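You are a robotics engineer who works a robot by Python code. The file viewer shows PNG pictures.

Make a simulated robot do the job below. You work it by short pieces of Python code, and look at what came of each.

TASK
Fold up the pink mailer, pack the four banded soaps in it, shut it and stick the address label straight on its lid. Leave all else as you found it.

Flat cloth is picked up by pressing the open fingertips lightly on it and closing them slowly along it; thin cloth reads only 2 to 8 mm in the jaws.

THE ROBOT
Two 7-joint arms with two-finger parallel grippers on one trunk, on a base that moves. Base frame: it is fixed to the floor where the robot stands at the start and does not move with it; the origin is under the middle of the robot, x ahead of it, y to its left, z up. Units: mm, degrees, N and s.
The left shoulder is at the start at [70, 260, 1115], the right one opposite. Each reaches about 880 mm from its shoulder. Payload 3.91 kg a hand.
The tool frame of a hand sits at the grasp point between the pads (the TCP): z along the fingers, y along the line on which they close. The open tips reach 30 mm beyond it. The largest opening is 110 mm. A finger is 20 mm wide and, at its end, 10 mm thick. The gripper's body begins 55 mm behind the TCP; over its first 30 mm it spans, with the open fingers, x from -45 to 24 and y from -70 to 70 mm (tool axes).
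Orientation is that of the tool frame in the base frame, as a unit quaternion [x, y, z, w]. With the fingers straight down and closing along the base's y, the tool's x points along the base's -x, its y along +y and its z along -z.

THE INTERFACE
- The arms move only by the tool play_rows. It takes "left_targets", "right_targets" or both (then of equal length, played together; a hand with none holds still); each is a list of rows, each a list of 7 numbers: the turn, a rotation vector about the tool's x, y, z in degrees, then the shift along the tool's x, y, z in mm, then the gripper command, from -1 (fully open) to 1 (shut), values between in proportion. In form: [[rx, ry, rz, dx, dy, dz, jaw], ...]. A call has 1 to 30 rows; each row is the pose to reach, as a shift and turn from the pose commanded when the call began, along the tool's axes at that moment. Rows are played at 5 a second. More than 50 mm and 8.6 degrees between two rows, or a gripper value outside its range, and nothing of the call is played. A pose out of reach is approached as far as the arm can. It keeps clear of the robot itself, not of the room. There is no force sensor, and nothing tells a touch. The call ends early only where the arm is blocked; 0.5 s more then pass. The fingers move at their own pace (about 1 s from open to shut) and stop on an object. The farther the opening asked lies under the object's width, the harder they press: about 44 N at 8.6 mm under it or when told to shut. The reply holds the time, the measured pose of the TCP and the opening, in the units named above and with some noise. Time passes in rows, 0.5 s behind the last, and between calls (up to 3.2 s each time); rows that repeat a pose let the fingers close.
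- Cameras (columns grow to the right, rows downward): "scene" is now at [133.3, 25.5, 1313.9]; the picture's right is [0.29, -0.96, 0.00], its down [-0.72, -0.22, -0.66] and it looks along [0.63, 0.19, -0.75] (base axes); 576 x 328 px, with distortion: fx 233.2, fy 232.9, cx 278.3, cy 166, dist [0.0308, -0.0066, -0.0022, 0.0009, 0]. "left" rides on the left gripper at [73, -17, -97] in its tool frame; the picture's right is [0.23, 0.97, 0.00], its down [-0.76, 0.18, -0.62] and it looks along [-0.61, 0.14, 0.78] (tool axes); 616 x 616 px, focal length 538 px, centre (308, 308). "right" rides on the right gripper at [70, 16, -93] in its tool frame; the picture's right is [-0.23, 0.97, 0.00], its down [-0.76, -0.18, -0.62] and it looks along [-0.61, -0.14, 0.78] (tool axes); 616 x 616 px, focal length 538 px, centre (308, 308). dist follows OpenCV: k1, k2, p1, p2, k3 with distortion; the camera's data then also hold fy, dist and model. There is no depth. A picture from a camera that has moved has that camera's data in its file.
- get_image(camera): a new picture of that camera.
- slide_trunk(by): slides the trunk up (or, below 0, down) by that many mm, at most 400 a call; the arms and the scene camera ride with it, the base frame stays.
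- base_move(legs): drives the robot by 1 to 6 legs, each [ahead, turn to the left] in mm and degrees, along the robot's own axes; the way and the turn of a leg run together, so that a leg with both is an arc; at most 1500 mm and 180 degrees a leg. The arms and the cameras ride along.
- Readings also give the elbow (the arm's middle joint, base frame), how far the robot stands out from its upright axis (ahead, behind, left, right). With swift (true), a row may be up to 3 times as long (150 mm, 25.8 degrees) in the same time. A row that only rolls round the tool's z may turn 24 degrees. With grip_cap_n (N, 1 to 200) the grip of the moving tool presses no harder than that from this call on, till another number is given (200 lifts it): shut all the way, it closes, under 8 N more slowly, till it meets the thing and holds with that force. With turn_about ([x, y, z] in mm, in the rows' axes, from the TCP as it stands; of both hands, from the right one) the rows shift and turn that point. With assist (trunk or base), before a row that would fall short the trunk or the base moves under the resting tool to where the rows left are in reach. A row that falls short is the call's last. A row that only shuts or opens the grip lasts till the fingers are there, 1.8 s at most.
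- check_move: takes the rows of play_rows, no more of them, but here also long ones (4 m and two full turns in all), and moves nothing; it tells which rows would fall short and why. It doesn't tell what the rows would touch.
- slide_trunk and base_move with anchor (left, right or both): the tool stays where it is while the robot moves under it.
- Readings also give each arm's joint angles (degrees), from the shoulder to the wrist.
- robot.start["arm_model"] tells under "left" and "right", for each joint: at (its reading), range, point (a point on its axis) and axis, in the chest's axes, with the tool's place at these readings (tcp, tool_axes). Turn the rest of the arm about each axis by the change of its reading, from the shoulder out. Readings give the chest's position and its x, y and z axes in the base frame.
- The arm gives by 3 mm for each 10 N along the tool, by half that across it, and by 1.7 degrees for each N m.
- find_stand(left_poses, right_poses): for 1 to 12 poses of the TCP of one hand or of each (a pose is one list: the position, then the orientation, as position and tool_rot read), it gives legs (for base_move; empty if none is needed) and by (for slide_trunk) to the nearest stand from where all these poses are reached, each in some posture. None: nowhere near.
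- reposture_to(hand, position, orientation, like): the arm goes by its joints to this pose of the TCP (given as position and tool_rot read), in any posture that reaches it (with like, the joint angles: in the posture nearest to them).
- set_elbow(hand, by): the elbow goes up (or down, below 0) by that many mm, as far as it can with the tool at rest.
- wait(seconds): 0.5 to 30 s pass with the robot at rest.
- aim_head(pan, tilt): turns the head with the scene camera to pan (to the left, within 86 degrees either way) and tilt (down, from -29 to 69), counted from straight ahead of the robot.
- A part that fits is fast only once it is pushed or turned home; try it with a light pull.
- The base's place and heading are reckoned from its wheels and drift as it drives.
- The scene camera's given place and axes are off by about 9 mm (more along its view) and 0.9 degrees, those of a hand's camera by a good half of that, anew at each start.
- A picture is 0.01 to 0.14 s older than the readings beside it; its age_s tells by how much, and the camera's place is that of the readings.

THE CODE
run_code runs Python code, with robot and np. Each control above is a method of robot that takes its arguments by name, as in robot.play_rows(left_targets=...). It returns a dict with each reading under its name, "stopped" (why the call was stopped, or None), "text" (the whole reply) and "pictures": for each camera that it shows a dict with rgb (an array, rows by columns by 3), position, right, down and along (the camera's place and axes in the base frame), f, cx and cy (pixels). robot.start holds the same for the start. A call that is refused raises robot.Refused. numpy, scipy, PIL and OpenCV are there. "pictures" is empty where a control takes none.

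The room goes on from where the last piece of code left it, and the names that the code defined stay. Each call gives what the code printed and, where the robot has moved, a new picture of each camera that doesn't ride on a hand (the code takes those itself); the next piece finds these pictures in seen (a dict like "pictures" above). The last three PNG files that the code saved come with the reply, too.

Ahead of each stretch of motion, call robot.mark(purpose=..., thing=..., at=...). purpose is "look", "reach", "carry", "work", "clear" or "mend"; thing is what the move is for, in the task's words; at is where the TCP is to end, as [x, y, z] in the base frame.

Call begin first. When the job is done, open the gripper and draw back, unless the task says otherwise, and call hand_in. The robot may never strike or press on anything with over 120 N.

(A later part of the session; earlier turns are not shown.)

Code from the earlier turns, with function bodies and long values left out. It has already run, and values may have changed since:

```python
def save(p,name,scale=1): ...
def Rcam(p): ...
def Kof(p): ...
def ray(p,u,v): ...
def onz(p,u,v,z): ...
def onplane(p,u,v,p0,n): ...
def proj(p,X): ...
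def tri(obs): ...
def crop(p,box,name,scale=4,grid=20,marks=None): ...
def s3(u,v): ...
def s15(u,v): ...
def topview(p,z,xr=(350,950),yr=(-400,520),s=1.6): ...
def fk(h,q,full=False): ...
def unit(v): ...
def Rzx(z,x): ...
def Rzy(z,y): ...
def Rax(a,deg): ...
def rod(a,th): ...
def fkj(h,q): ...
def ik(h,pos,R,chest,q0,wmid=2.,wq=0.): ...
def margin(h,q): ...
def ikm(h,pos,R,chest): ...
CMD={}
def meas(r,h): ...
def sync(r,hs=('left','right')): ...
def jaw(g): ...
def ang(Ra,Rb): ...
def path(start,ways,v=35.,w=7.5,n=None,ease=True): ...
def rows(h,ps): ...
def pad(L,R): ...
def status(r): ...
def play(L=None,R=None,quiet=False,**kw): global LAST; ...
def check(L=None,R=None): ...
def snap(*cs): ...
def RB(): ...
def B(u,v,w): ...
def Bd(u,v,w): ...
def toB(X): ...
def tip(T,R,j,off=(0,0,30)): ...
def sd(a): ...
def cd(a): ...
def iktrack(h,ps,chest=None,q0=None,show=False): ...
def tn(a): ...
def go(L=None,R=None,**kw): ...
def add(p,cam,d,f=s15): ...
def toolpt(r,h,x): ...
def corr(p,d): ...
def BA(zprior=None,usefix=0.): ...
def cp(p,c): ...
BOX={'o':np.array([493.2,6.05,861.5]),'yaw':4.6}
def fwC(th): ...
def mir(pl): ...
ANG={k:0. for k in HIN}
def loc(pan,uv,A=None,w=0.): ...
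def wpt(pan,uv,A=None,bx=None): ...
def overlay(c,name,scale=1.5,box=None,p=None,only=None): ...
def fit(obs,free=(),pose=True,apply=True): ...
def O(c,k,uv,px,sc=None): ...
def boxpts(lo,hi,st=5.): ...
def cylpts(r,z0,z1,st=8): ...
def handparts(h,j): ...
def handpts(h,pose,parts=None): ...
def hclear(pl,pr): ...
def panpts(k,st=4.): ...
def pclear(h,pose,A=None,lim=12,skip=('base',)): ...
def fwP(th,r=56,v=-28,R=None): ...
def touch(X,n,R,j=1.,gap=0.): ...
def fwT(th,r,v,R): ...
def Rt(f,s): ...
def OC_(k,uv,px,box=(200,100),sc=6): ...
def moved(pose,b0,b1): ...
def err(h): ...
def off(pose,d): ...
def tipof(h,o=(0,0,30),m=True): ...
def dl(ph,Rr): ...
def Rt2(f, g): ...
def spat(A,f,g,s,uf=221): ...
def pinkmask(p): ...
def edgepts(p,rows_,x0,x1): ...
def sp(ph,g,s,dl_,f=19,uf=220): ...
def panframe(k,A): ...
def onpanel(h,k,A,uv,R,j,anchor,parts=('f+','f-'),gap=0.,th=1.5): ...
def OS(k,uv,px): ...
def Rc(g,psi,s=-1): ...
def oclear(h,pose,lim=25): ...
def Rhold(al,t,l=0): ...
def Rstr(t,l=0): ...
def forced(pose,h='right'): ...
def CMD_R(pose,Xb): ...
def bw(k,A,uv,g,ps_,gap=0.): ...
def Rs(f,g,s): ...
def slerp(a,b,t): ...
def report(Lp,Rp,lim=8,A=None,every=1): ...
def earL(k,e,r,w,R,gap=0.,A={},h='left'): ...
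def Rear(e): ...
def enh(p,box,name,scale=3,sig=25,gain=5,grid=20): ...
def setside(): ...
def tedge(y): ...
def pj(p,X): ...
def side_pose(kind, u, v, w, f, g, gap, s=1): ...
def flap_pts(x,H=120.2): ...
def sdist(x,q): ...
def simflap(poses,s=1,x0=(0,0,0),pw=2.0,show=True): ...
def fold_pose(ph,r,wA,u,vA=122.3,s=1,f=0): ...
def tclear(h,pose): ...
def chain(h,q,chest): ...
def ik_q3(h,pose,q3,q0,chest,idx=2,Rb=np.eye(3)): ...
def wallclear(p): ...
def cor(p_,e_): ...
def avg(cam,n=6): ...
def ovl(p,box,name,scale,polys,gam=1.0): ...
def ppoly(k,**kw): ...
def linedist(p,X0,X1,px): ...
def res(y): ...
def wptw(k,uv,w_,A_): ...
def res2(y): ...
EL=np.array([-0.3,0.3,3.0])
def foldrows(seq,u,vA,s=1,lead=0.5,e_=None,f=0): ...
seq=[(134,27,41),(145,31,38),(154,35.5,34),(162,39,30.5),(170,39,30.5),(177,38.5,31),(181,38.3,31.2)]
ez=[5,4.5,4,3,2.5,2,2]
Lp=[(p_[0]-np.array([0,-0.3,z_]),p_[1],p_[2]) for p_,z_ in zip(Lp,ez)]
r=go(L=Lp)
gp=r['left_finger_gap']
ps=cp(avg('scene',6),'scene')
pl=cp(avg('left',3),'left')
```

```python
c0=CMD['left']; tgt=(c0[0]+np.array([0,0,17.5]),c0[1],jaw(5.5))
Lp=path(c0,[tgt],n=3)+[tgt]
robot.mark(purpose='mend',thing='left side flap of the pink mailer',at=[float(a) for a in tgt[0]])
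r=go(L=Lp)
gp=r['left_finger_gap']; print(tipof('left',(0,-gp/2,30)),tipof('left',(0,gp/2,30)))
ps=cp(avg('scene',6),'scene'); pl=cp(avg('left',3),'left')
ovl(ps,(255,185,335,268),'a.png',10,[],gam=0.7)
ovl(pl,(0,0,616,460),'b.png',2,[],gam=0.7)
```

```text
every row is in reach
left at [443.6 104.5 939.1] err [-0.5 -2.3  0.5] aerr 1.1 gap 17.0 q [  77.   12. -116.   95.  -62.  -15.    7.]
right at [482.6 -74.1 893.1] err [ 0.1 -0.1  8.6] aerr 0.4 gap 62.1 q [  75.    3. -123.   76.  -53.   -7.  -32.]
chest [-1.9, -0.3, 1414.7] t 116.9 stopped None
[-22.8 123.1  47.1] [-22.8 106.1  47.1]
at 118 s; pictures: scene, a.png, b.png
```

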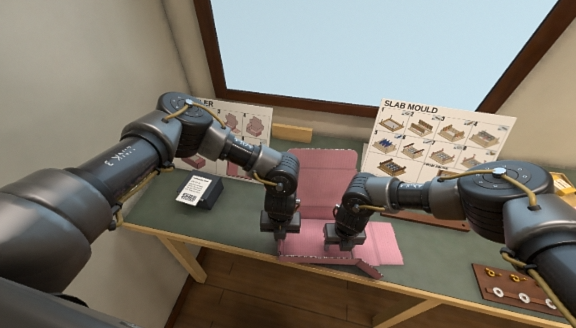

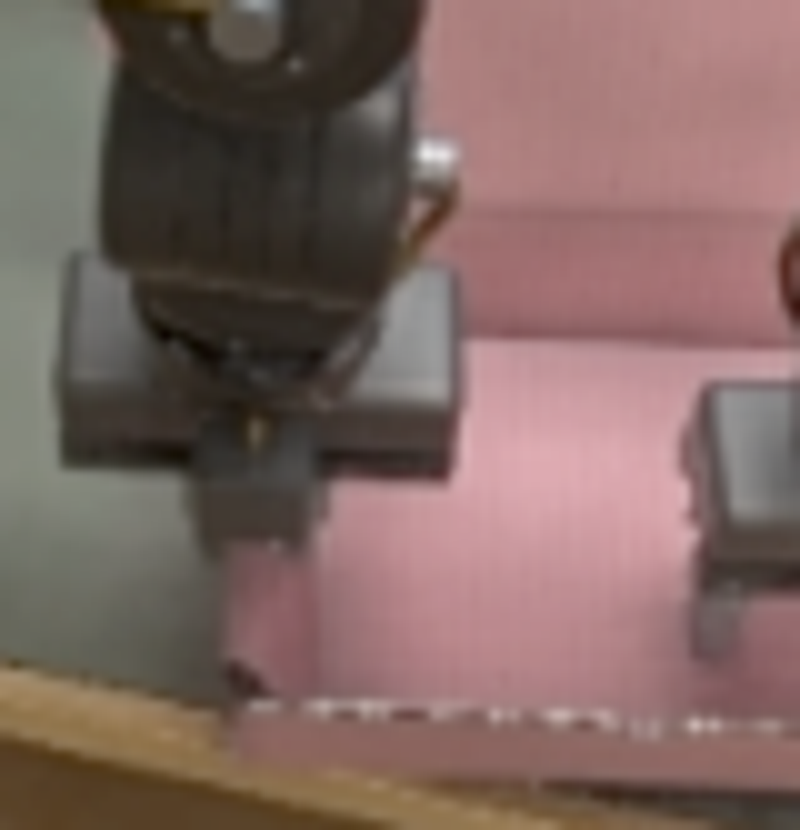

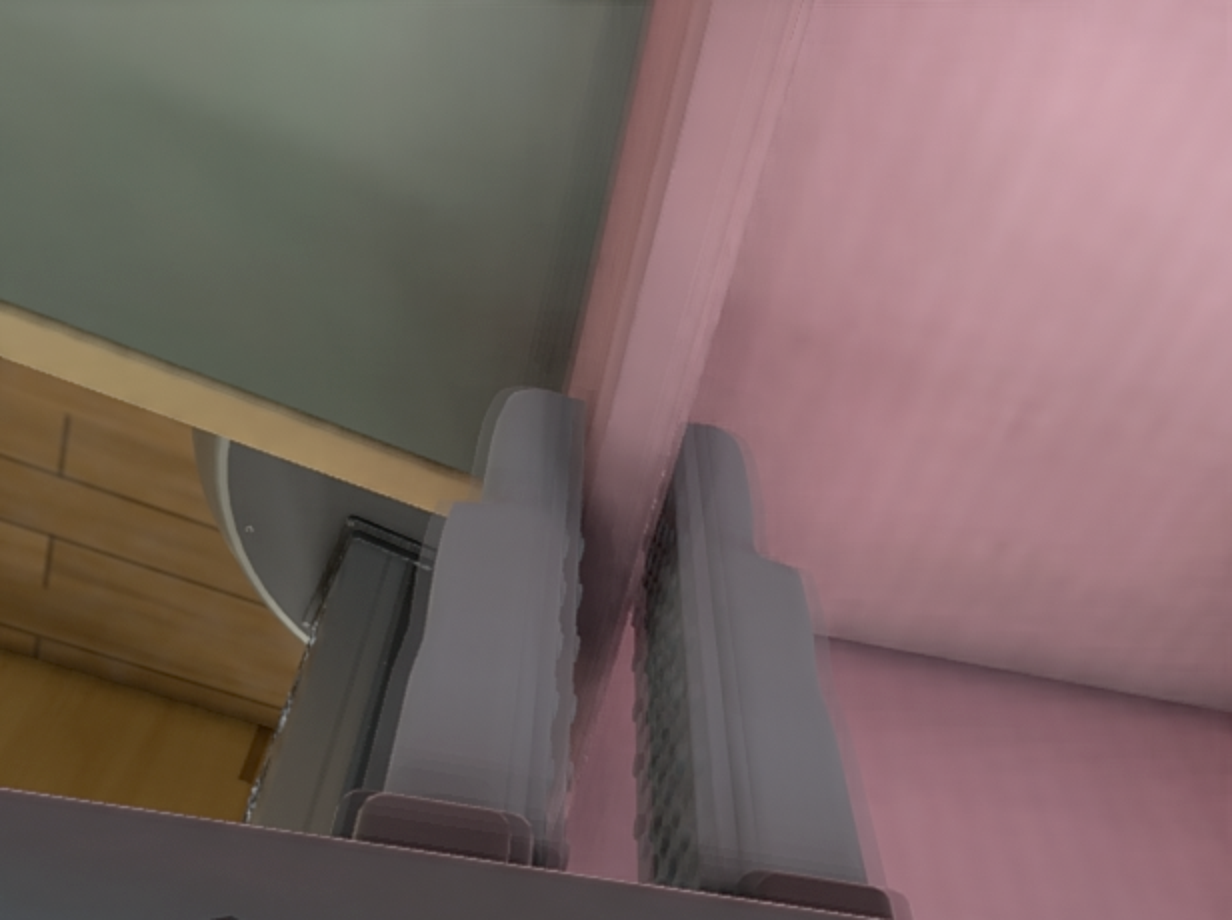

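```python
r=robot.get_image(camera='left')
print(r['text'])
ps=cp(avg('scene',6),'scene'); pl=cp(avg('left',3),'left')
ovl(ps,(255,185,335,268),'a.png',10,[],gam=0.7)
ovl(pl,(0,0,616,460),'b.png',2,[],gam=0.7)
```

```text
taken
at 119 s; pictures: a.png, b.png
```

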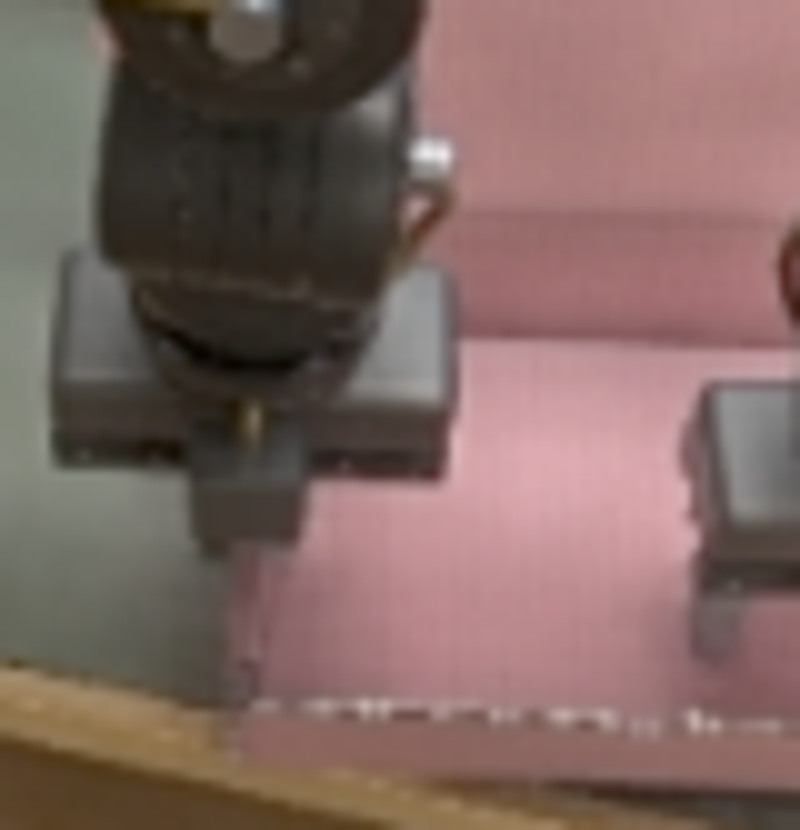

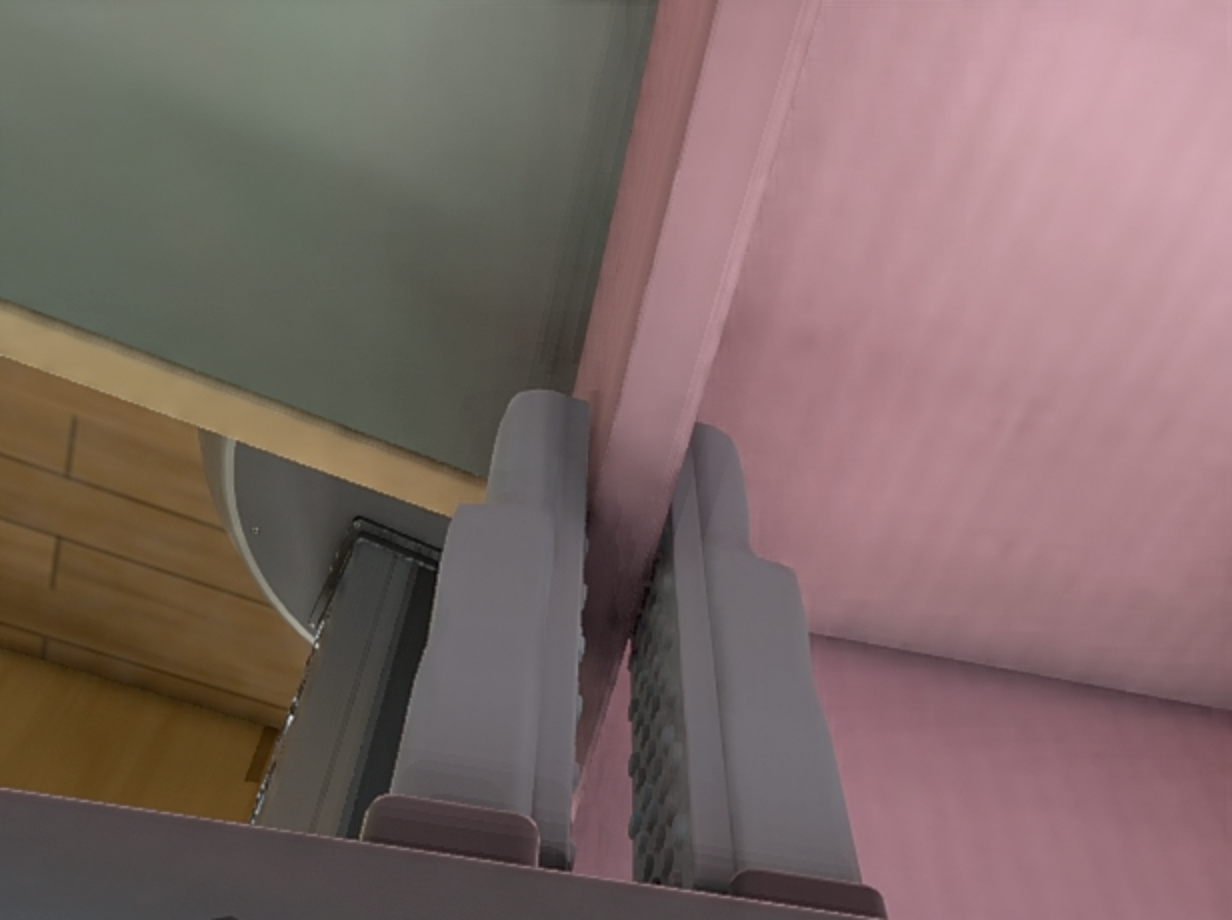

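```python
c0=CMD['left']
dn=(c0[0]+np.array([0,0,-6.5]),c0[1],1.0)
Lp=[(c0[0],c0[1],1.0),(c0[0]+np.array([0,0,-3]),c0[1],1.0),dn,dn]
robot.mark(purpose='work',thing='left side wall of the pink mailer: press tabs home',at=[float(a) for a in dn[0]])
r=go(L=Lp)
gp=r['left_finger_gap']; print(tipof('left',(0,-gp/2,30)),tipof('left',(0,gp/2,30)))
print(r['text'][:200])
pl=cp(avg('left',3),'left')
ovl(pl,(0,0,616,460),'b.png',2,[],gam=0.7)
```

```text
every row is in reach
left at [442.6 107.6 937.4] err [-1.5  0.8  5.3] aerr 0.5 gap 8.0 q [  77.   11. -117.   94.  -62.  -14.    6.]
right at [482.5 -73.9 892.8] err [0.  0.1 8.3] aerr 0.3 gap 62.1 q [  75.    3. -123.   76.  -53.   -7.  -32.]
chest [-3.9, 1.9, 1414.5] t 124.9 stopped None
[-23.  122.2  45.5] [-23.  114.2  45.3]
time: 124.9
left_position: [442.6, 107.6, 937.4]
left_tool_rot: [0.992, 0.125, 0.002, -0.007]
left_finger_gap: 8.0
left_joint angles: [77.1, 11.4, -116.7, 93.9, -62.4, -14.4, 6.3]
left_elbow: [432.6,
at 125 s; pictures: scene, b.png
```

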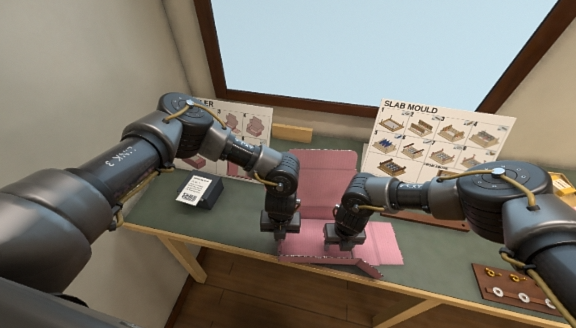

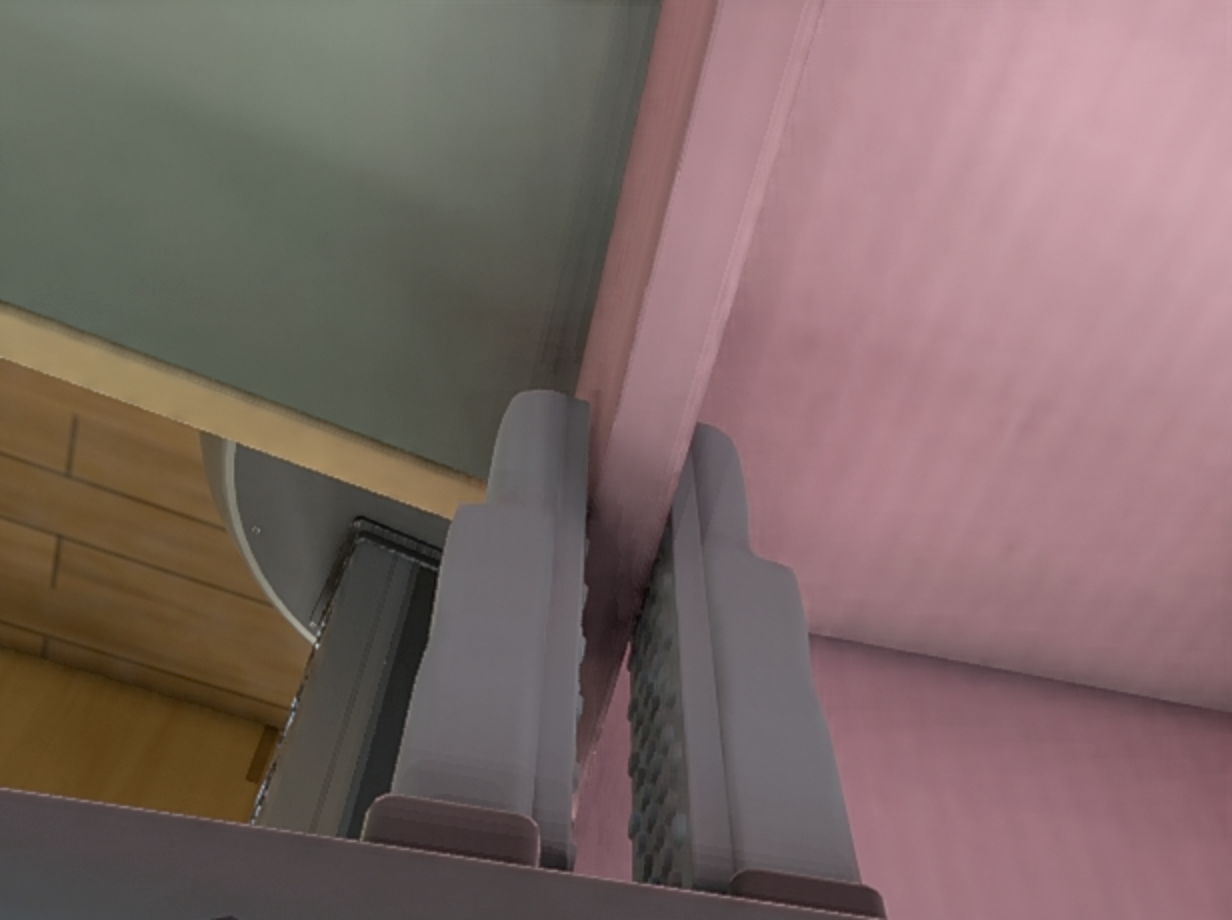

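```python
c0=CMD['left']
up=(c0[0]+np.array([0,0,4]),c0[1],jaw(26))
Lp=[(c0[0],c0[1],jaw(14)),up]
robot.mark(purpose='work',thing='left side wall of the pink mailer: check that the tabs hold',at=[float(a) for a in up[0]])
r=go(L=Lp)
ps=cp(avg('scene',6),'scene'); pl=cp(avg('left',3),'left')
ovl(ps,(255,185,335,268),'a.png',10,[],gam=0.7)
ovl(pl,(0,0,616,460),'b.png',2,[],gam=0.7)
```

```text
every row is in reach
left at [443.6 106.5 938.7] err [-0.5 -0.3  2.6] aerr 0.4 gap 25.8 q [  77.   12. -117.   94.  -62.  -14.    7.]
right at [482.6 -74.  892.8] err [0.1 0.  8.3] aerr 0.2 gap 62.1 q [  75.    3. -123.   76.  -53.   -7.  -31.]
chest [-2.4, -0.1, 1414.1] t 125.9 stopped None
at 126 s; pictures: scene, a.png, b.png
```

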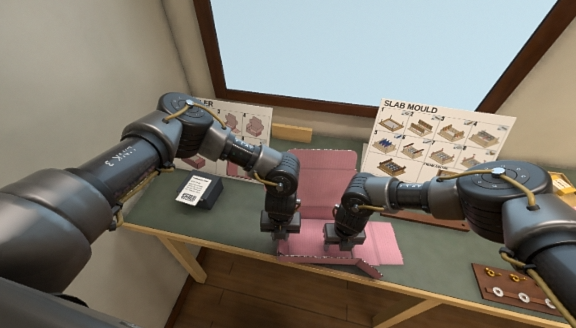

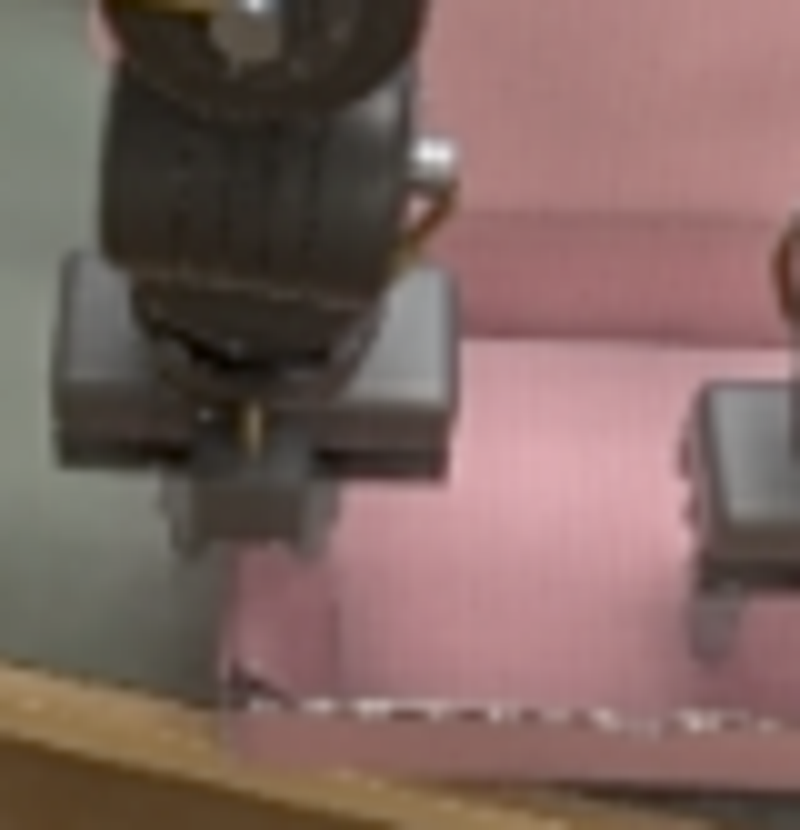

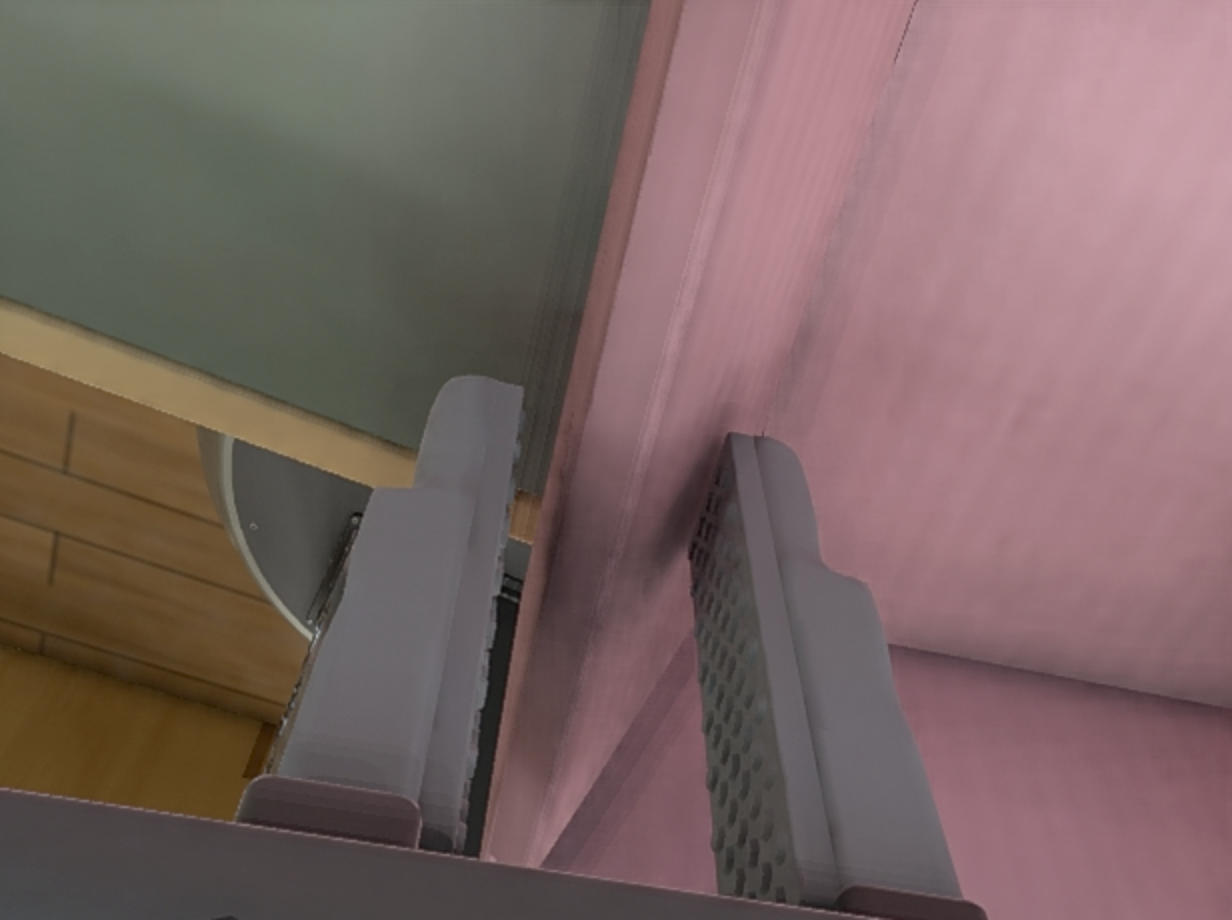

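```python
print(r['text'])
for nm,uv,z in [('foot',(650,3),861),('foot',(600,250),861),('foot',(552,470),861),('top out',(682,3),932),('top out',(585,440),932),('top in',(758,3),932),('top in',(680,290),932),('inner end',(897,65),866),('inner end',(770,410),866),('front foot',(900,647),862),('front foot',(1225,707),862)]:
    print(nm,toB(onz(pl,uv[0]/2,uv[1]/2,z)))
gp=r['left_finger_gap']; print(tipof('left',(0,-gp/2,30)),tipof('left',(0,gp/2,30)))
```

```text
time: 125.9
left_position: [443.6, 106.5, 938.7]
left_tool_rot: [0.992, 0.125, -0.001, -0.006]
left_finger_gap: 25.8
left_joint angles: [77.2, 11.5, -116.6, 94.1, -62.5, -14.4, 6.6]
left_elbow: [432.6, 304.6, 1317.2]
right_position: [482.6, -74.0, 892.8]
right_tool_rot: [0.989, 0.146, 0.003, -0.001]
right_finger_gap: 62.1
right_joint angles: [75.0, 3.0, -123.3, 76.2, -53.4, -7.2, -31.4]
right_elbow: [433.0, -253.5, 1301.7]
left joints allow a turn about the tool's z of: [190.0, -170.0]
trunk travel left (down, up): [-923.0, 17.0]
robot x, y, heading: [-2.8, -2.6, 0.0]
stands out: [583.0, 284.0, 379.0, 333.0]
chest position: [-2.4, -0.1, 1414.1]
chest axes: [[1.0, -0.0003, 0.002], [0.0003, 1.0, 0.0], [-0.002, 0.0, 1.0]]
head pan, tilt: [17.0, 48.5]
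foot [ 26.  123.9  -1. ]
foot [ -9.7 123.   -1. ]
foot [-51.5 122.6  -1. ]
top out [ 36.9 124.9  70. ]
top out [ -4.8 124.   70. ]
top in [ 38.4 118.8  70. ]
top in [ 13.4 118.5  70. ]
inner end [27.4 88.4  4. ]
inner end [-28.   88.8   4. ]
front foot [-75.3  44.5   0. ]
front foot [-74.3 -29.8   0. ]
[-22.5 129.7  46.9] [-22.5 104.   46.5]
at 126 s; pictures: none, as the robot has not moved
```

```python
BOX['o']=B(2.5,2.0,0)
RV=Rs(0,0,1)
def AB(u,vA,vB,w,s=1): return tip(B(u,s*(vA+vB)/2,w),Rs(0,0,1),jaw(abs(vA-vB)))
EL=np.array([-0.5,-0.3,1.5])
seq=[(126.5,95,37),(125,88,26),(124,84,17.5),(124,90,16),(124,97,14.5),(124,104,13.5),(124,109,13),(124.5,114.5,13),(126,116,13),(126,116,13)]
Lp=[cor(AB(-25,*a),EL) for a in seq]
ANG.update(oL=90,tL=90,iL=90,front=85,back=85)
print(hclear(Lp[2],CMD['right']),pclear('left',Lp[-1],lim=25,skip=('base','oL','tL','iL','eFL','eBL')))
robot.mark(purpose='work',thing='left inner wall of the pink mailer: press it out against the ears',at=[float(a) for a in Lp[-1][0]])
r=go(L=Lp)
gp=r['left_finger_gap']; print(tipof('left',(0,-gp/2,30)),tipof('left',(0,gp/2,30)))
ps=cp(avg('scene',4),'scene'); pl=cp(avg('left',2),'left')
ovl(ps,(255,185,335,268),'a.png',10,[],gam=0.7)
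ovl(pl,(0,0,616,460),'b.png',2,[],gam=0.7)
```

```text
(33.2, 'body', 'body') {'cam/dL': 23.0}
every row is in reach
left at [440.7 108.7 905.9] err [-1.8 -4.4  2.4] aerr 0.7 gap 11.6 q [  73.   12. -118.   90.  -58.  -16.    2.]
right at [482.6 -74.  892.8] err [0.1 0.  8.3] aerr 0.2 gap 62.1 q [  75.    3. -123.   76.  -54.   -7.  -31.]
chest [-1.7, -1.7, 1414.3] t 128.0 stopped None
[-27.3 122.8  13.8] [-27.3 111.2  14. ]
at 128 s; pictures: scene, a.png, b.png
```

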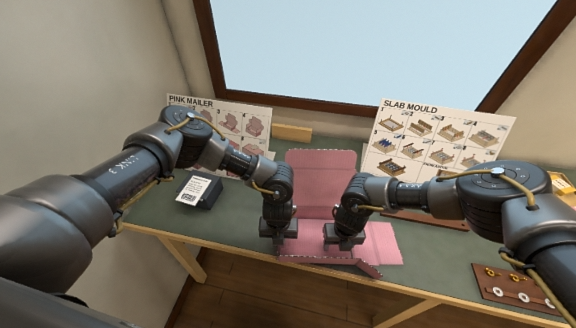

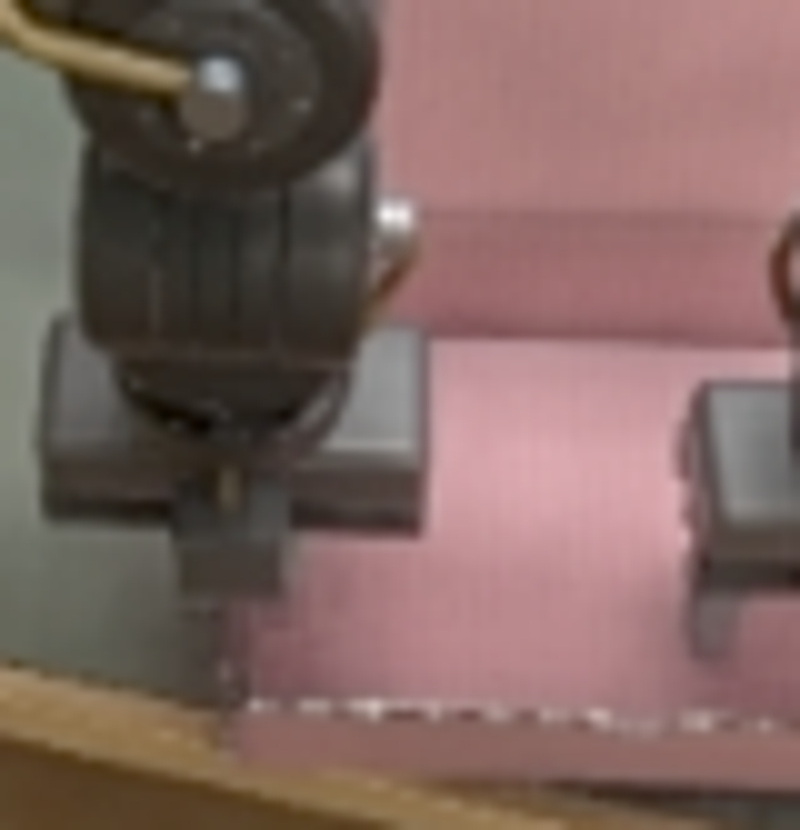

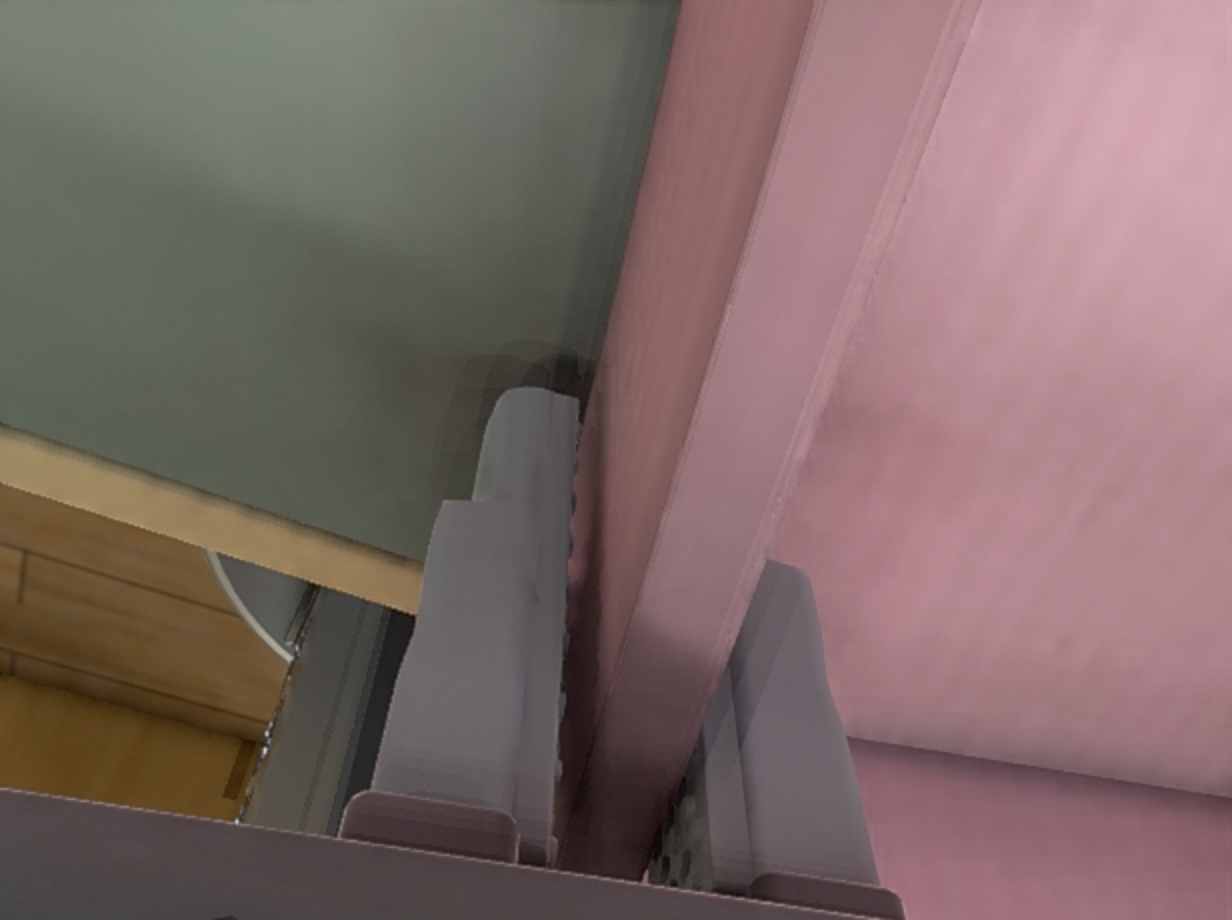

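```python
for nm,uv,z in [('foot',(682,3),861),('foot',(600,360),861),('top out',(813,3),932),('top out',(640,590),932),('top in',(980,3),932),('top in',(765,560),932),('top in2',(952,3),932)]:
    print(nm,toB(onz(pl,uv[0]/2,uv[1]/2,z)))
c0=CMD['left']; dv=Bd(0,1,0)
def mv(p_,du=0,dv=0,dw=0,j=None): return (p_[0]+Bd(du,dv,dw),p_[1],p_[2] if j is None else j)
Lp=[mv(c0,dw=-3),mv(c0,dw=-6),mv(c0,dw=-8),mv(c0,dw=-8)]
robot.mark(purpose='work',thing='left inner wall of the pink mailer: press its top down',at=[float(a) for a in Lp[-1][0]])
r=go(L=Lp)
gp=r['left_finger_gap']; print(tipof('left',(0,-gp/2,30)),tipof('left',(0,gp/2,30)))
pl=cp(avg('left',2),'left')
ovl(pl,(0,0,616,460),'b.png',2,[],gam=0.7)
```

```text
foot [ 28.8 120.5  -1. ]
foot [-15.4 120.1  -1. ]
top out [ 40.3 120.6  70. ]
top out [ -0.6 120.1  70. ]
top in [ 42.3 111.8  70. ]
top in [  4.2 111.6  70. ]
top in2 [ 42.  113.2  70. ]
every row is in reach
left at [441.9 109.3 900.4] err [-0.6 -3.8  4.9] aerr 0.5 gap 11.5 q [  73.   12. -118.   89.  -58.  -16.    1.]
right at [482.5 -73.9 892.8] err [0.  0.1 8.3] aerr 0.3 gap 62.1 q [  75.    3. -123.   76.  -54.   -7.  -31.]
chest [-2.7, 0.0, 1415.3] t 129.2 stopped None
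[-26.  123.1   8.4] [-26.  111.6   8.4]
at 129 s; pictures: scene, b.png
```

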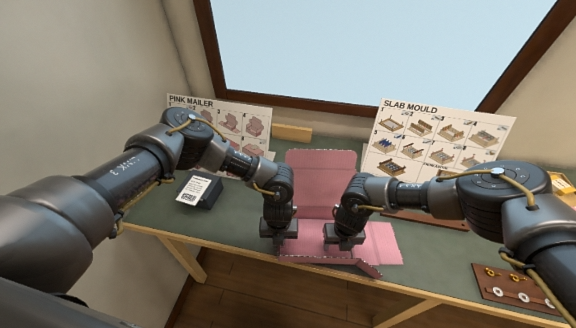

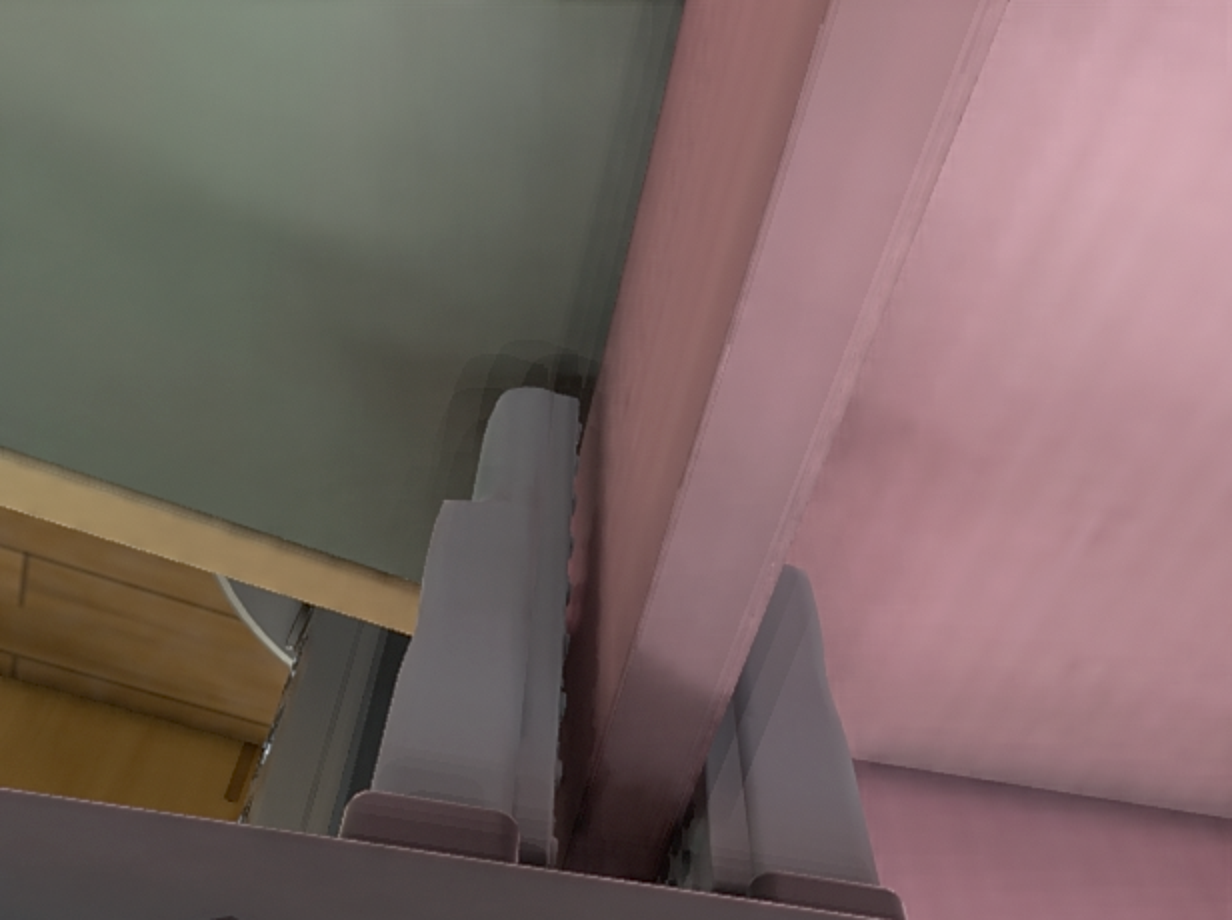

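```python
Lp=[cor(AB(-25,124,111,8),EL),cor(AB(-25,127,104,12),EL)]
robot.mark(purpose='work',thing='left side wall of the pink mailer: check that the tabs hold',at=[float(a) for a in Lp[-1][0]])
r=go(L=Lp)
gp=r['left_finger_gap']; print(tipof('left',(0,-gp/2,30)),tipof('left',(0,gp/2,30)))
ps=cp(avg('scene',4),'scene'); pl=cp(avg('left',2),'left')
ovl(ps,(255,185,335,268),'a.png',10,[],gam=0.7)
ovl(pl,(0,0,616,460),'b.png',2,[],gam=0.7)
```

```text
every row is in reach
left at [441.9 106.5 904.4] err [-2.  -1.3  1.9] aerr 0.1 gap 23.6 q [  73.   11. -118.   90.  -59.  -16.    2.]
right at [482.6 -73.9 892.8] err [0.1 0.1 8.3] aerr 0.2 gap 62.1 q [  75.    3. -123.   76.  -54.   -7.  -31.]
chest [-1.7, -0.7, 1415.0] t 130.2 stopped None
[-26.6 126.7  12.4] [-26.6 103.1  12.4]
at 130 s; pictures: scene, a.png, b.png
```

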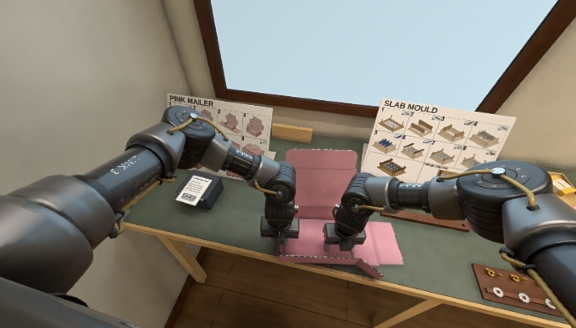

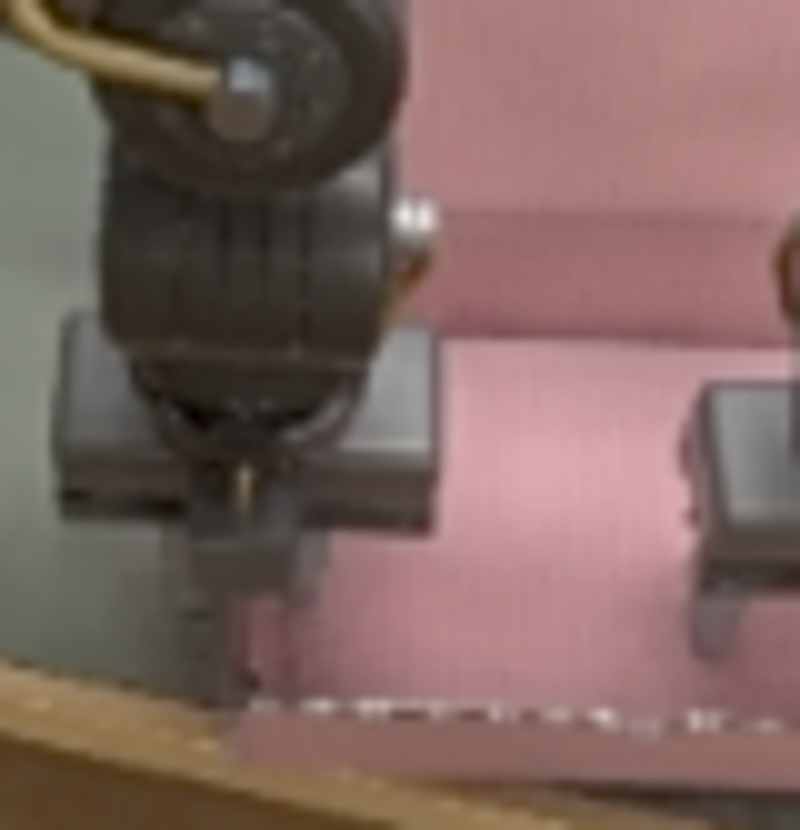

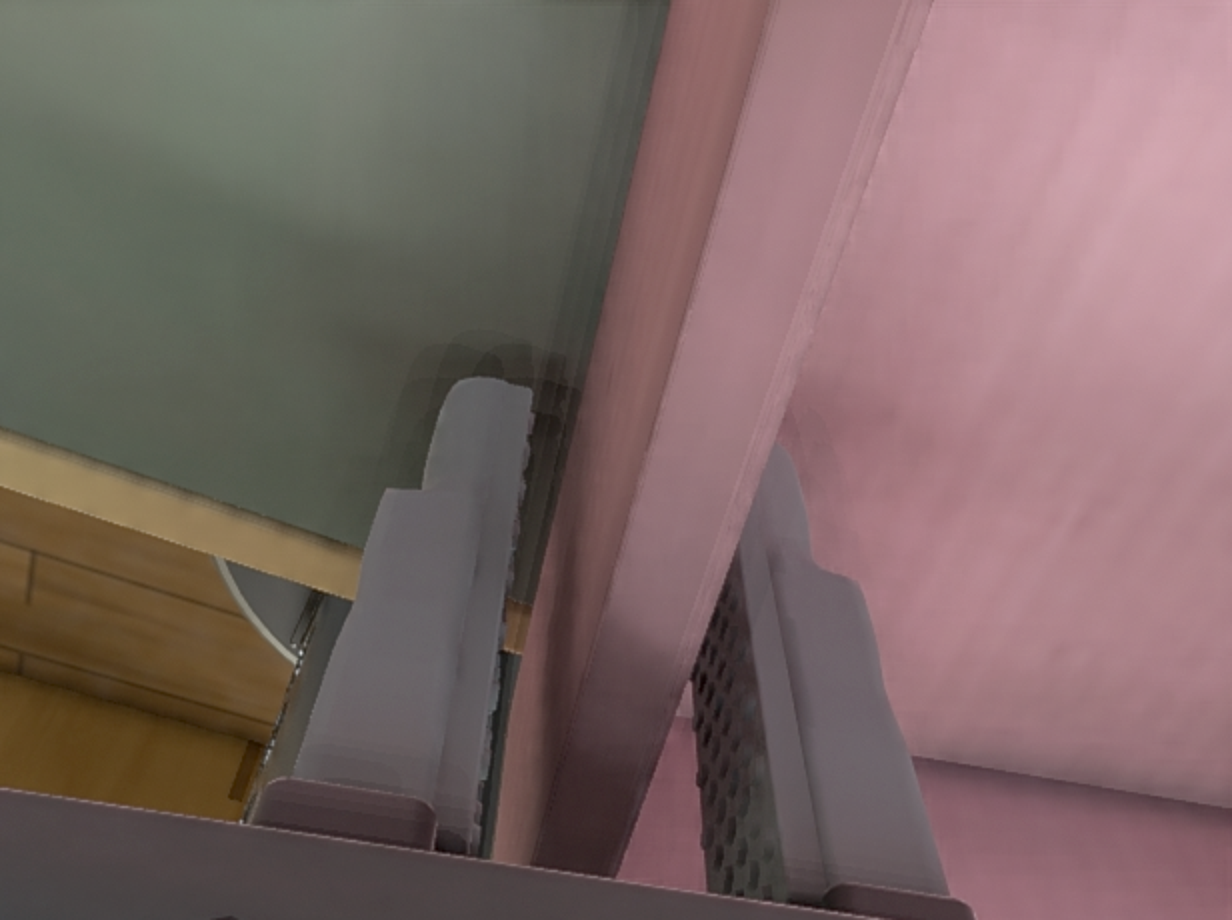

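```python
def Bt(u,v,w,g,gap,s=1):   # pad corner of the inner finger at (u,v,w); hand leans g toward the box's middle
    return tip(B(u,s*v,w),Rs(0,g,-s),jaw(gap),off=(0,s*gap/2,30))
EL=np.array([-1.5,-1.0,1.8])
seq=[(106,13,3,23),(110,14,6,23),(114,14,8,23),(117.5,14,8,23),(118.5,13,8,23),(118.5,10,8,23),(118.5,7,8,23),(118.5,5,8,23),(118.5,5,8,23)]
Lp=[cor(Bt(-25,*a),EL) for a in seq]
print(RB().T@Lp[-1][1],hclear(Lp[-1],CMD['right']))
print([np.round(toB(p_[0]+p_[1]@np.array([0,-11.5,-27]))) for p_ in Lp])
```

```text
[[ 1.   0.  -0. ]
 [ 0.  -1.   0.1]
 [ 0.  -0.1 -1. ]] (44.2, 'body', 'body')
[array([-23., 127.,  69.]), array([-23., 128.,  71.]), array([-23., 129.,  72.]), array([-23., 133.,  72.]), array([-23., 134.,  71.]), array([-23., 134.,  68.]), array([-23., 134.,  65.]), array([-23., 134.,  63.]), array([-23., 134.,  63.])]
at 130 s; pictures: none, as the robot has not moved
```

```python
robot.mark(purpose='work',thing='left inner wall of the pink mailer: press it out against the ears and down',at=[float(a) for a in Lp[-1][0]])
r=go(L=Lp)
gp=r['left_finger_gap']; print(tipof('left',(0,-gp/2,30)),tipof('left',(0,gp/2,30)))
ps=cp(avg('scene',4),'scene'); pl=cp(avg('left',2),'left')
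ovl(ps,(255,185,335,268),'a.png',10,[],gam=0.7)
ovl(pl,(0,0,616,460),'b.png',2,[],gam=0.7)
```

```text
every row is in reach
left at [441.9 113.6 903.9] err [-0.4 -4.8  7.4] aerr 1.3 gap 24.5 q [  74.    7. -119.   85.  -65.  -13.    4.]
right at [482.5 -73.8 892.8] err [0.  0.2 8.3] aerr 0.3 gap 62.1 q [  75.    3. -123.   76.  -54.   -7.  -31.]
chest [-2.8, -2.3, 1413.8] t 132.2 stopped None
[-25.  137.5  13.5] [-24.9 113.1  10.7]
at 132 s; pictures: scene, a.png, b.png
```

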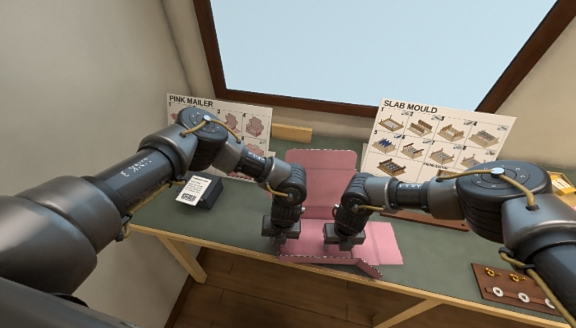

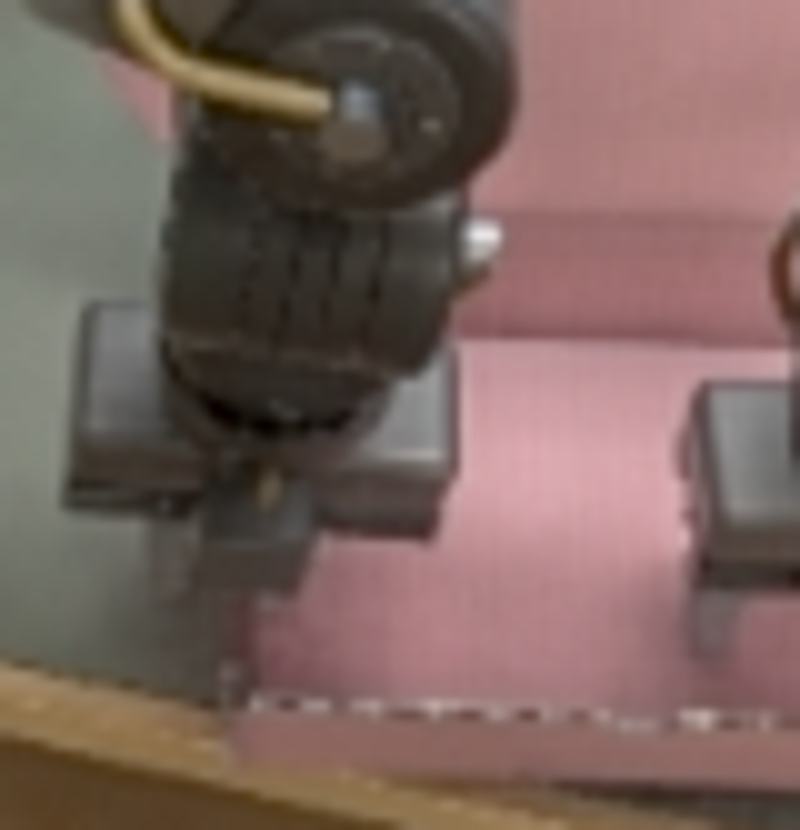

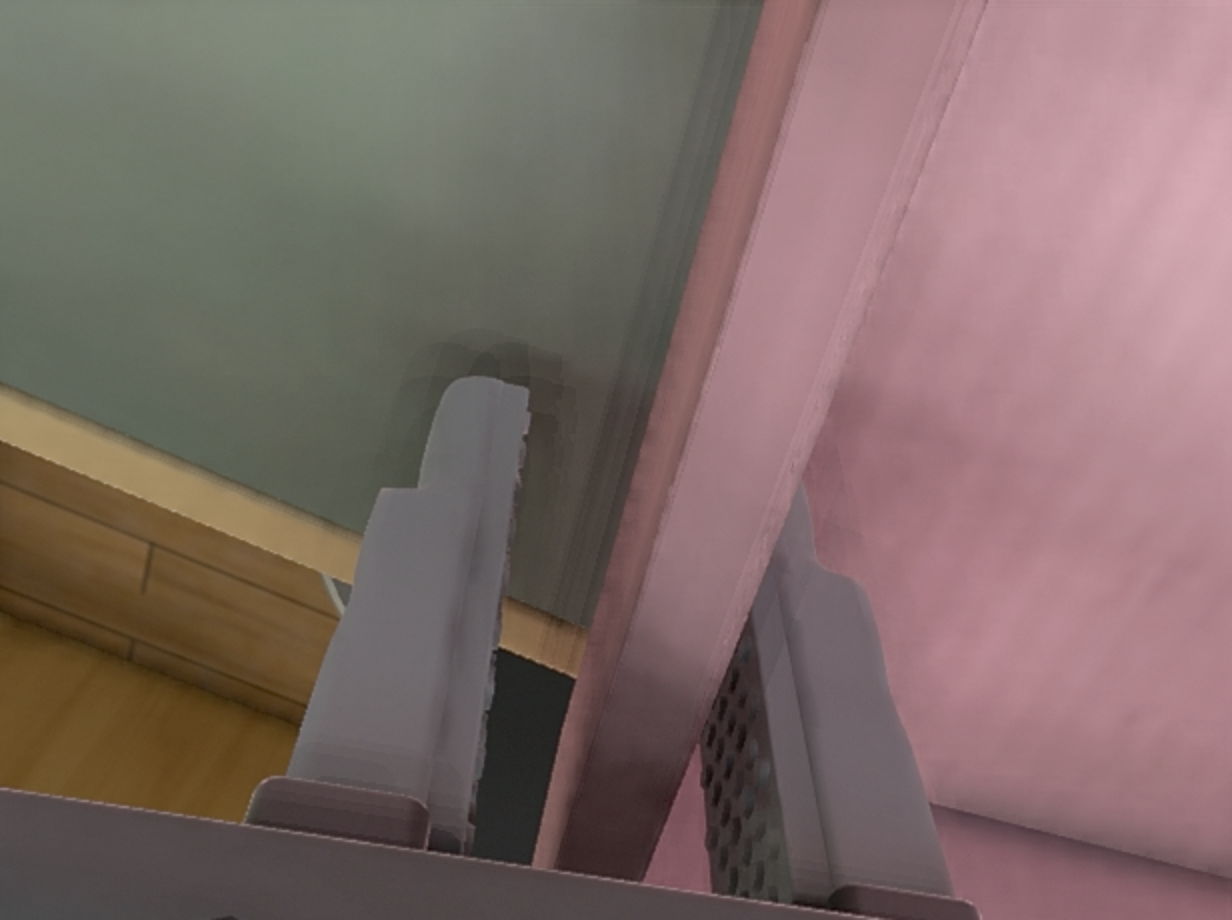

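```python
Lp=[cor(Bt(-25,*a),EL) for a in [(112,7,8,24),(106,9,7,27),(100,11,6,31)]]
robot.mark(purpose='work',thing='left side wall of the pink mailer: check that the tabs hold',at=[float(a) for a in Lp[-1][0]])
r=go(L=Lp)
gp=r['left_finger_gap']; print(tipof('left',(0,-gp/2,30)),tipof('left',(0,gp/2,30)))
ps=cp(avg('scene',4),'scene'); pl=cp(avg('left',2),'left')
ovl(ps,(255,185,335,268),'a.png',10,[],gam=0.7)
ovl(pl,(0,0,616,460),'b.png',2,[],gam=0.7)
```

```text
every row is in reach
left at [443.6 106.  904. ] err [-2.   0.6  1.3] aerr 0.2 gap 30.6 q [  74.    6. -120.   85.  -64.  -12.    5.]
right at [482.6 -73.8 892.8] err [0.1 0.2 8.3] aerr 0.2 gap 62.1 q [  75.    3. -123.   76.  -54.   -7.  -31.]
chest [-1.3, 0.2, 1412.3] t 134.1 stopped None
[-25.1 132.3  13.7] [-25.2 101.9  10.6]
at 134 s; pictures: scene, a.png, b.png
```

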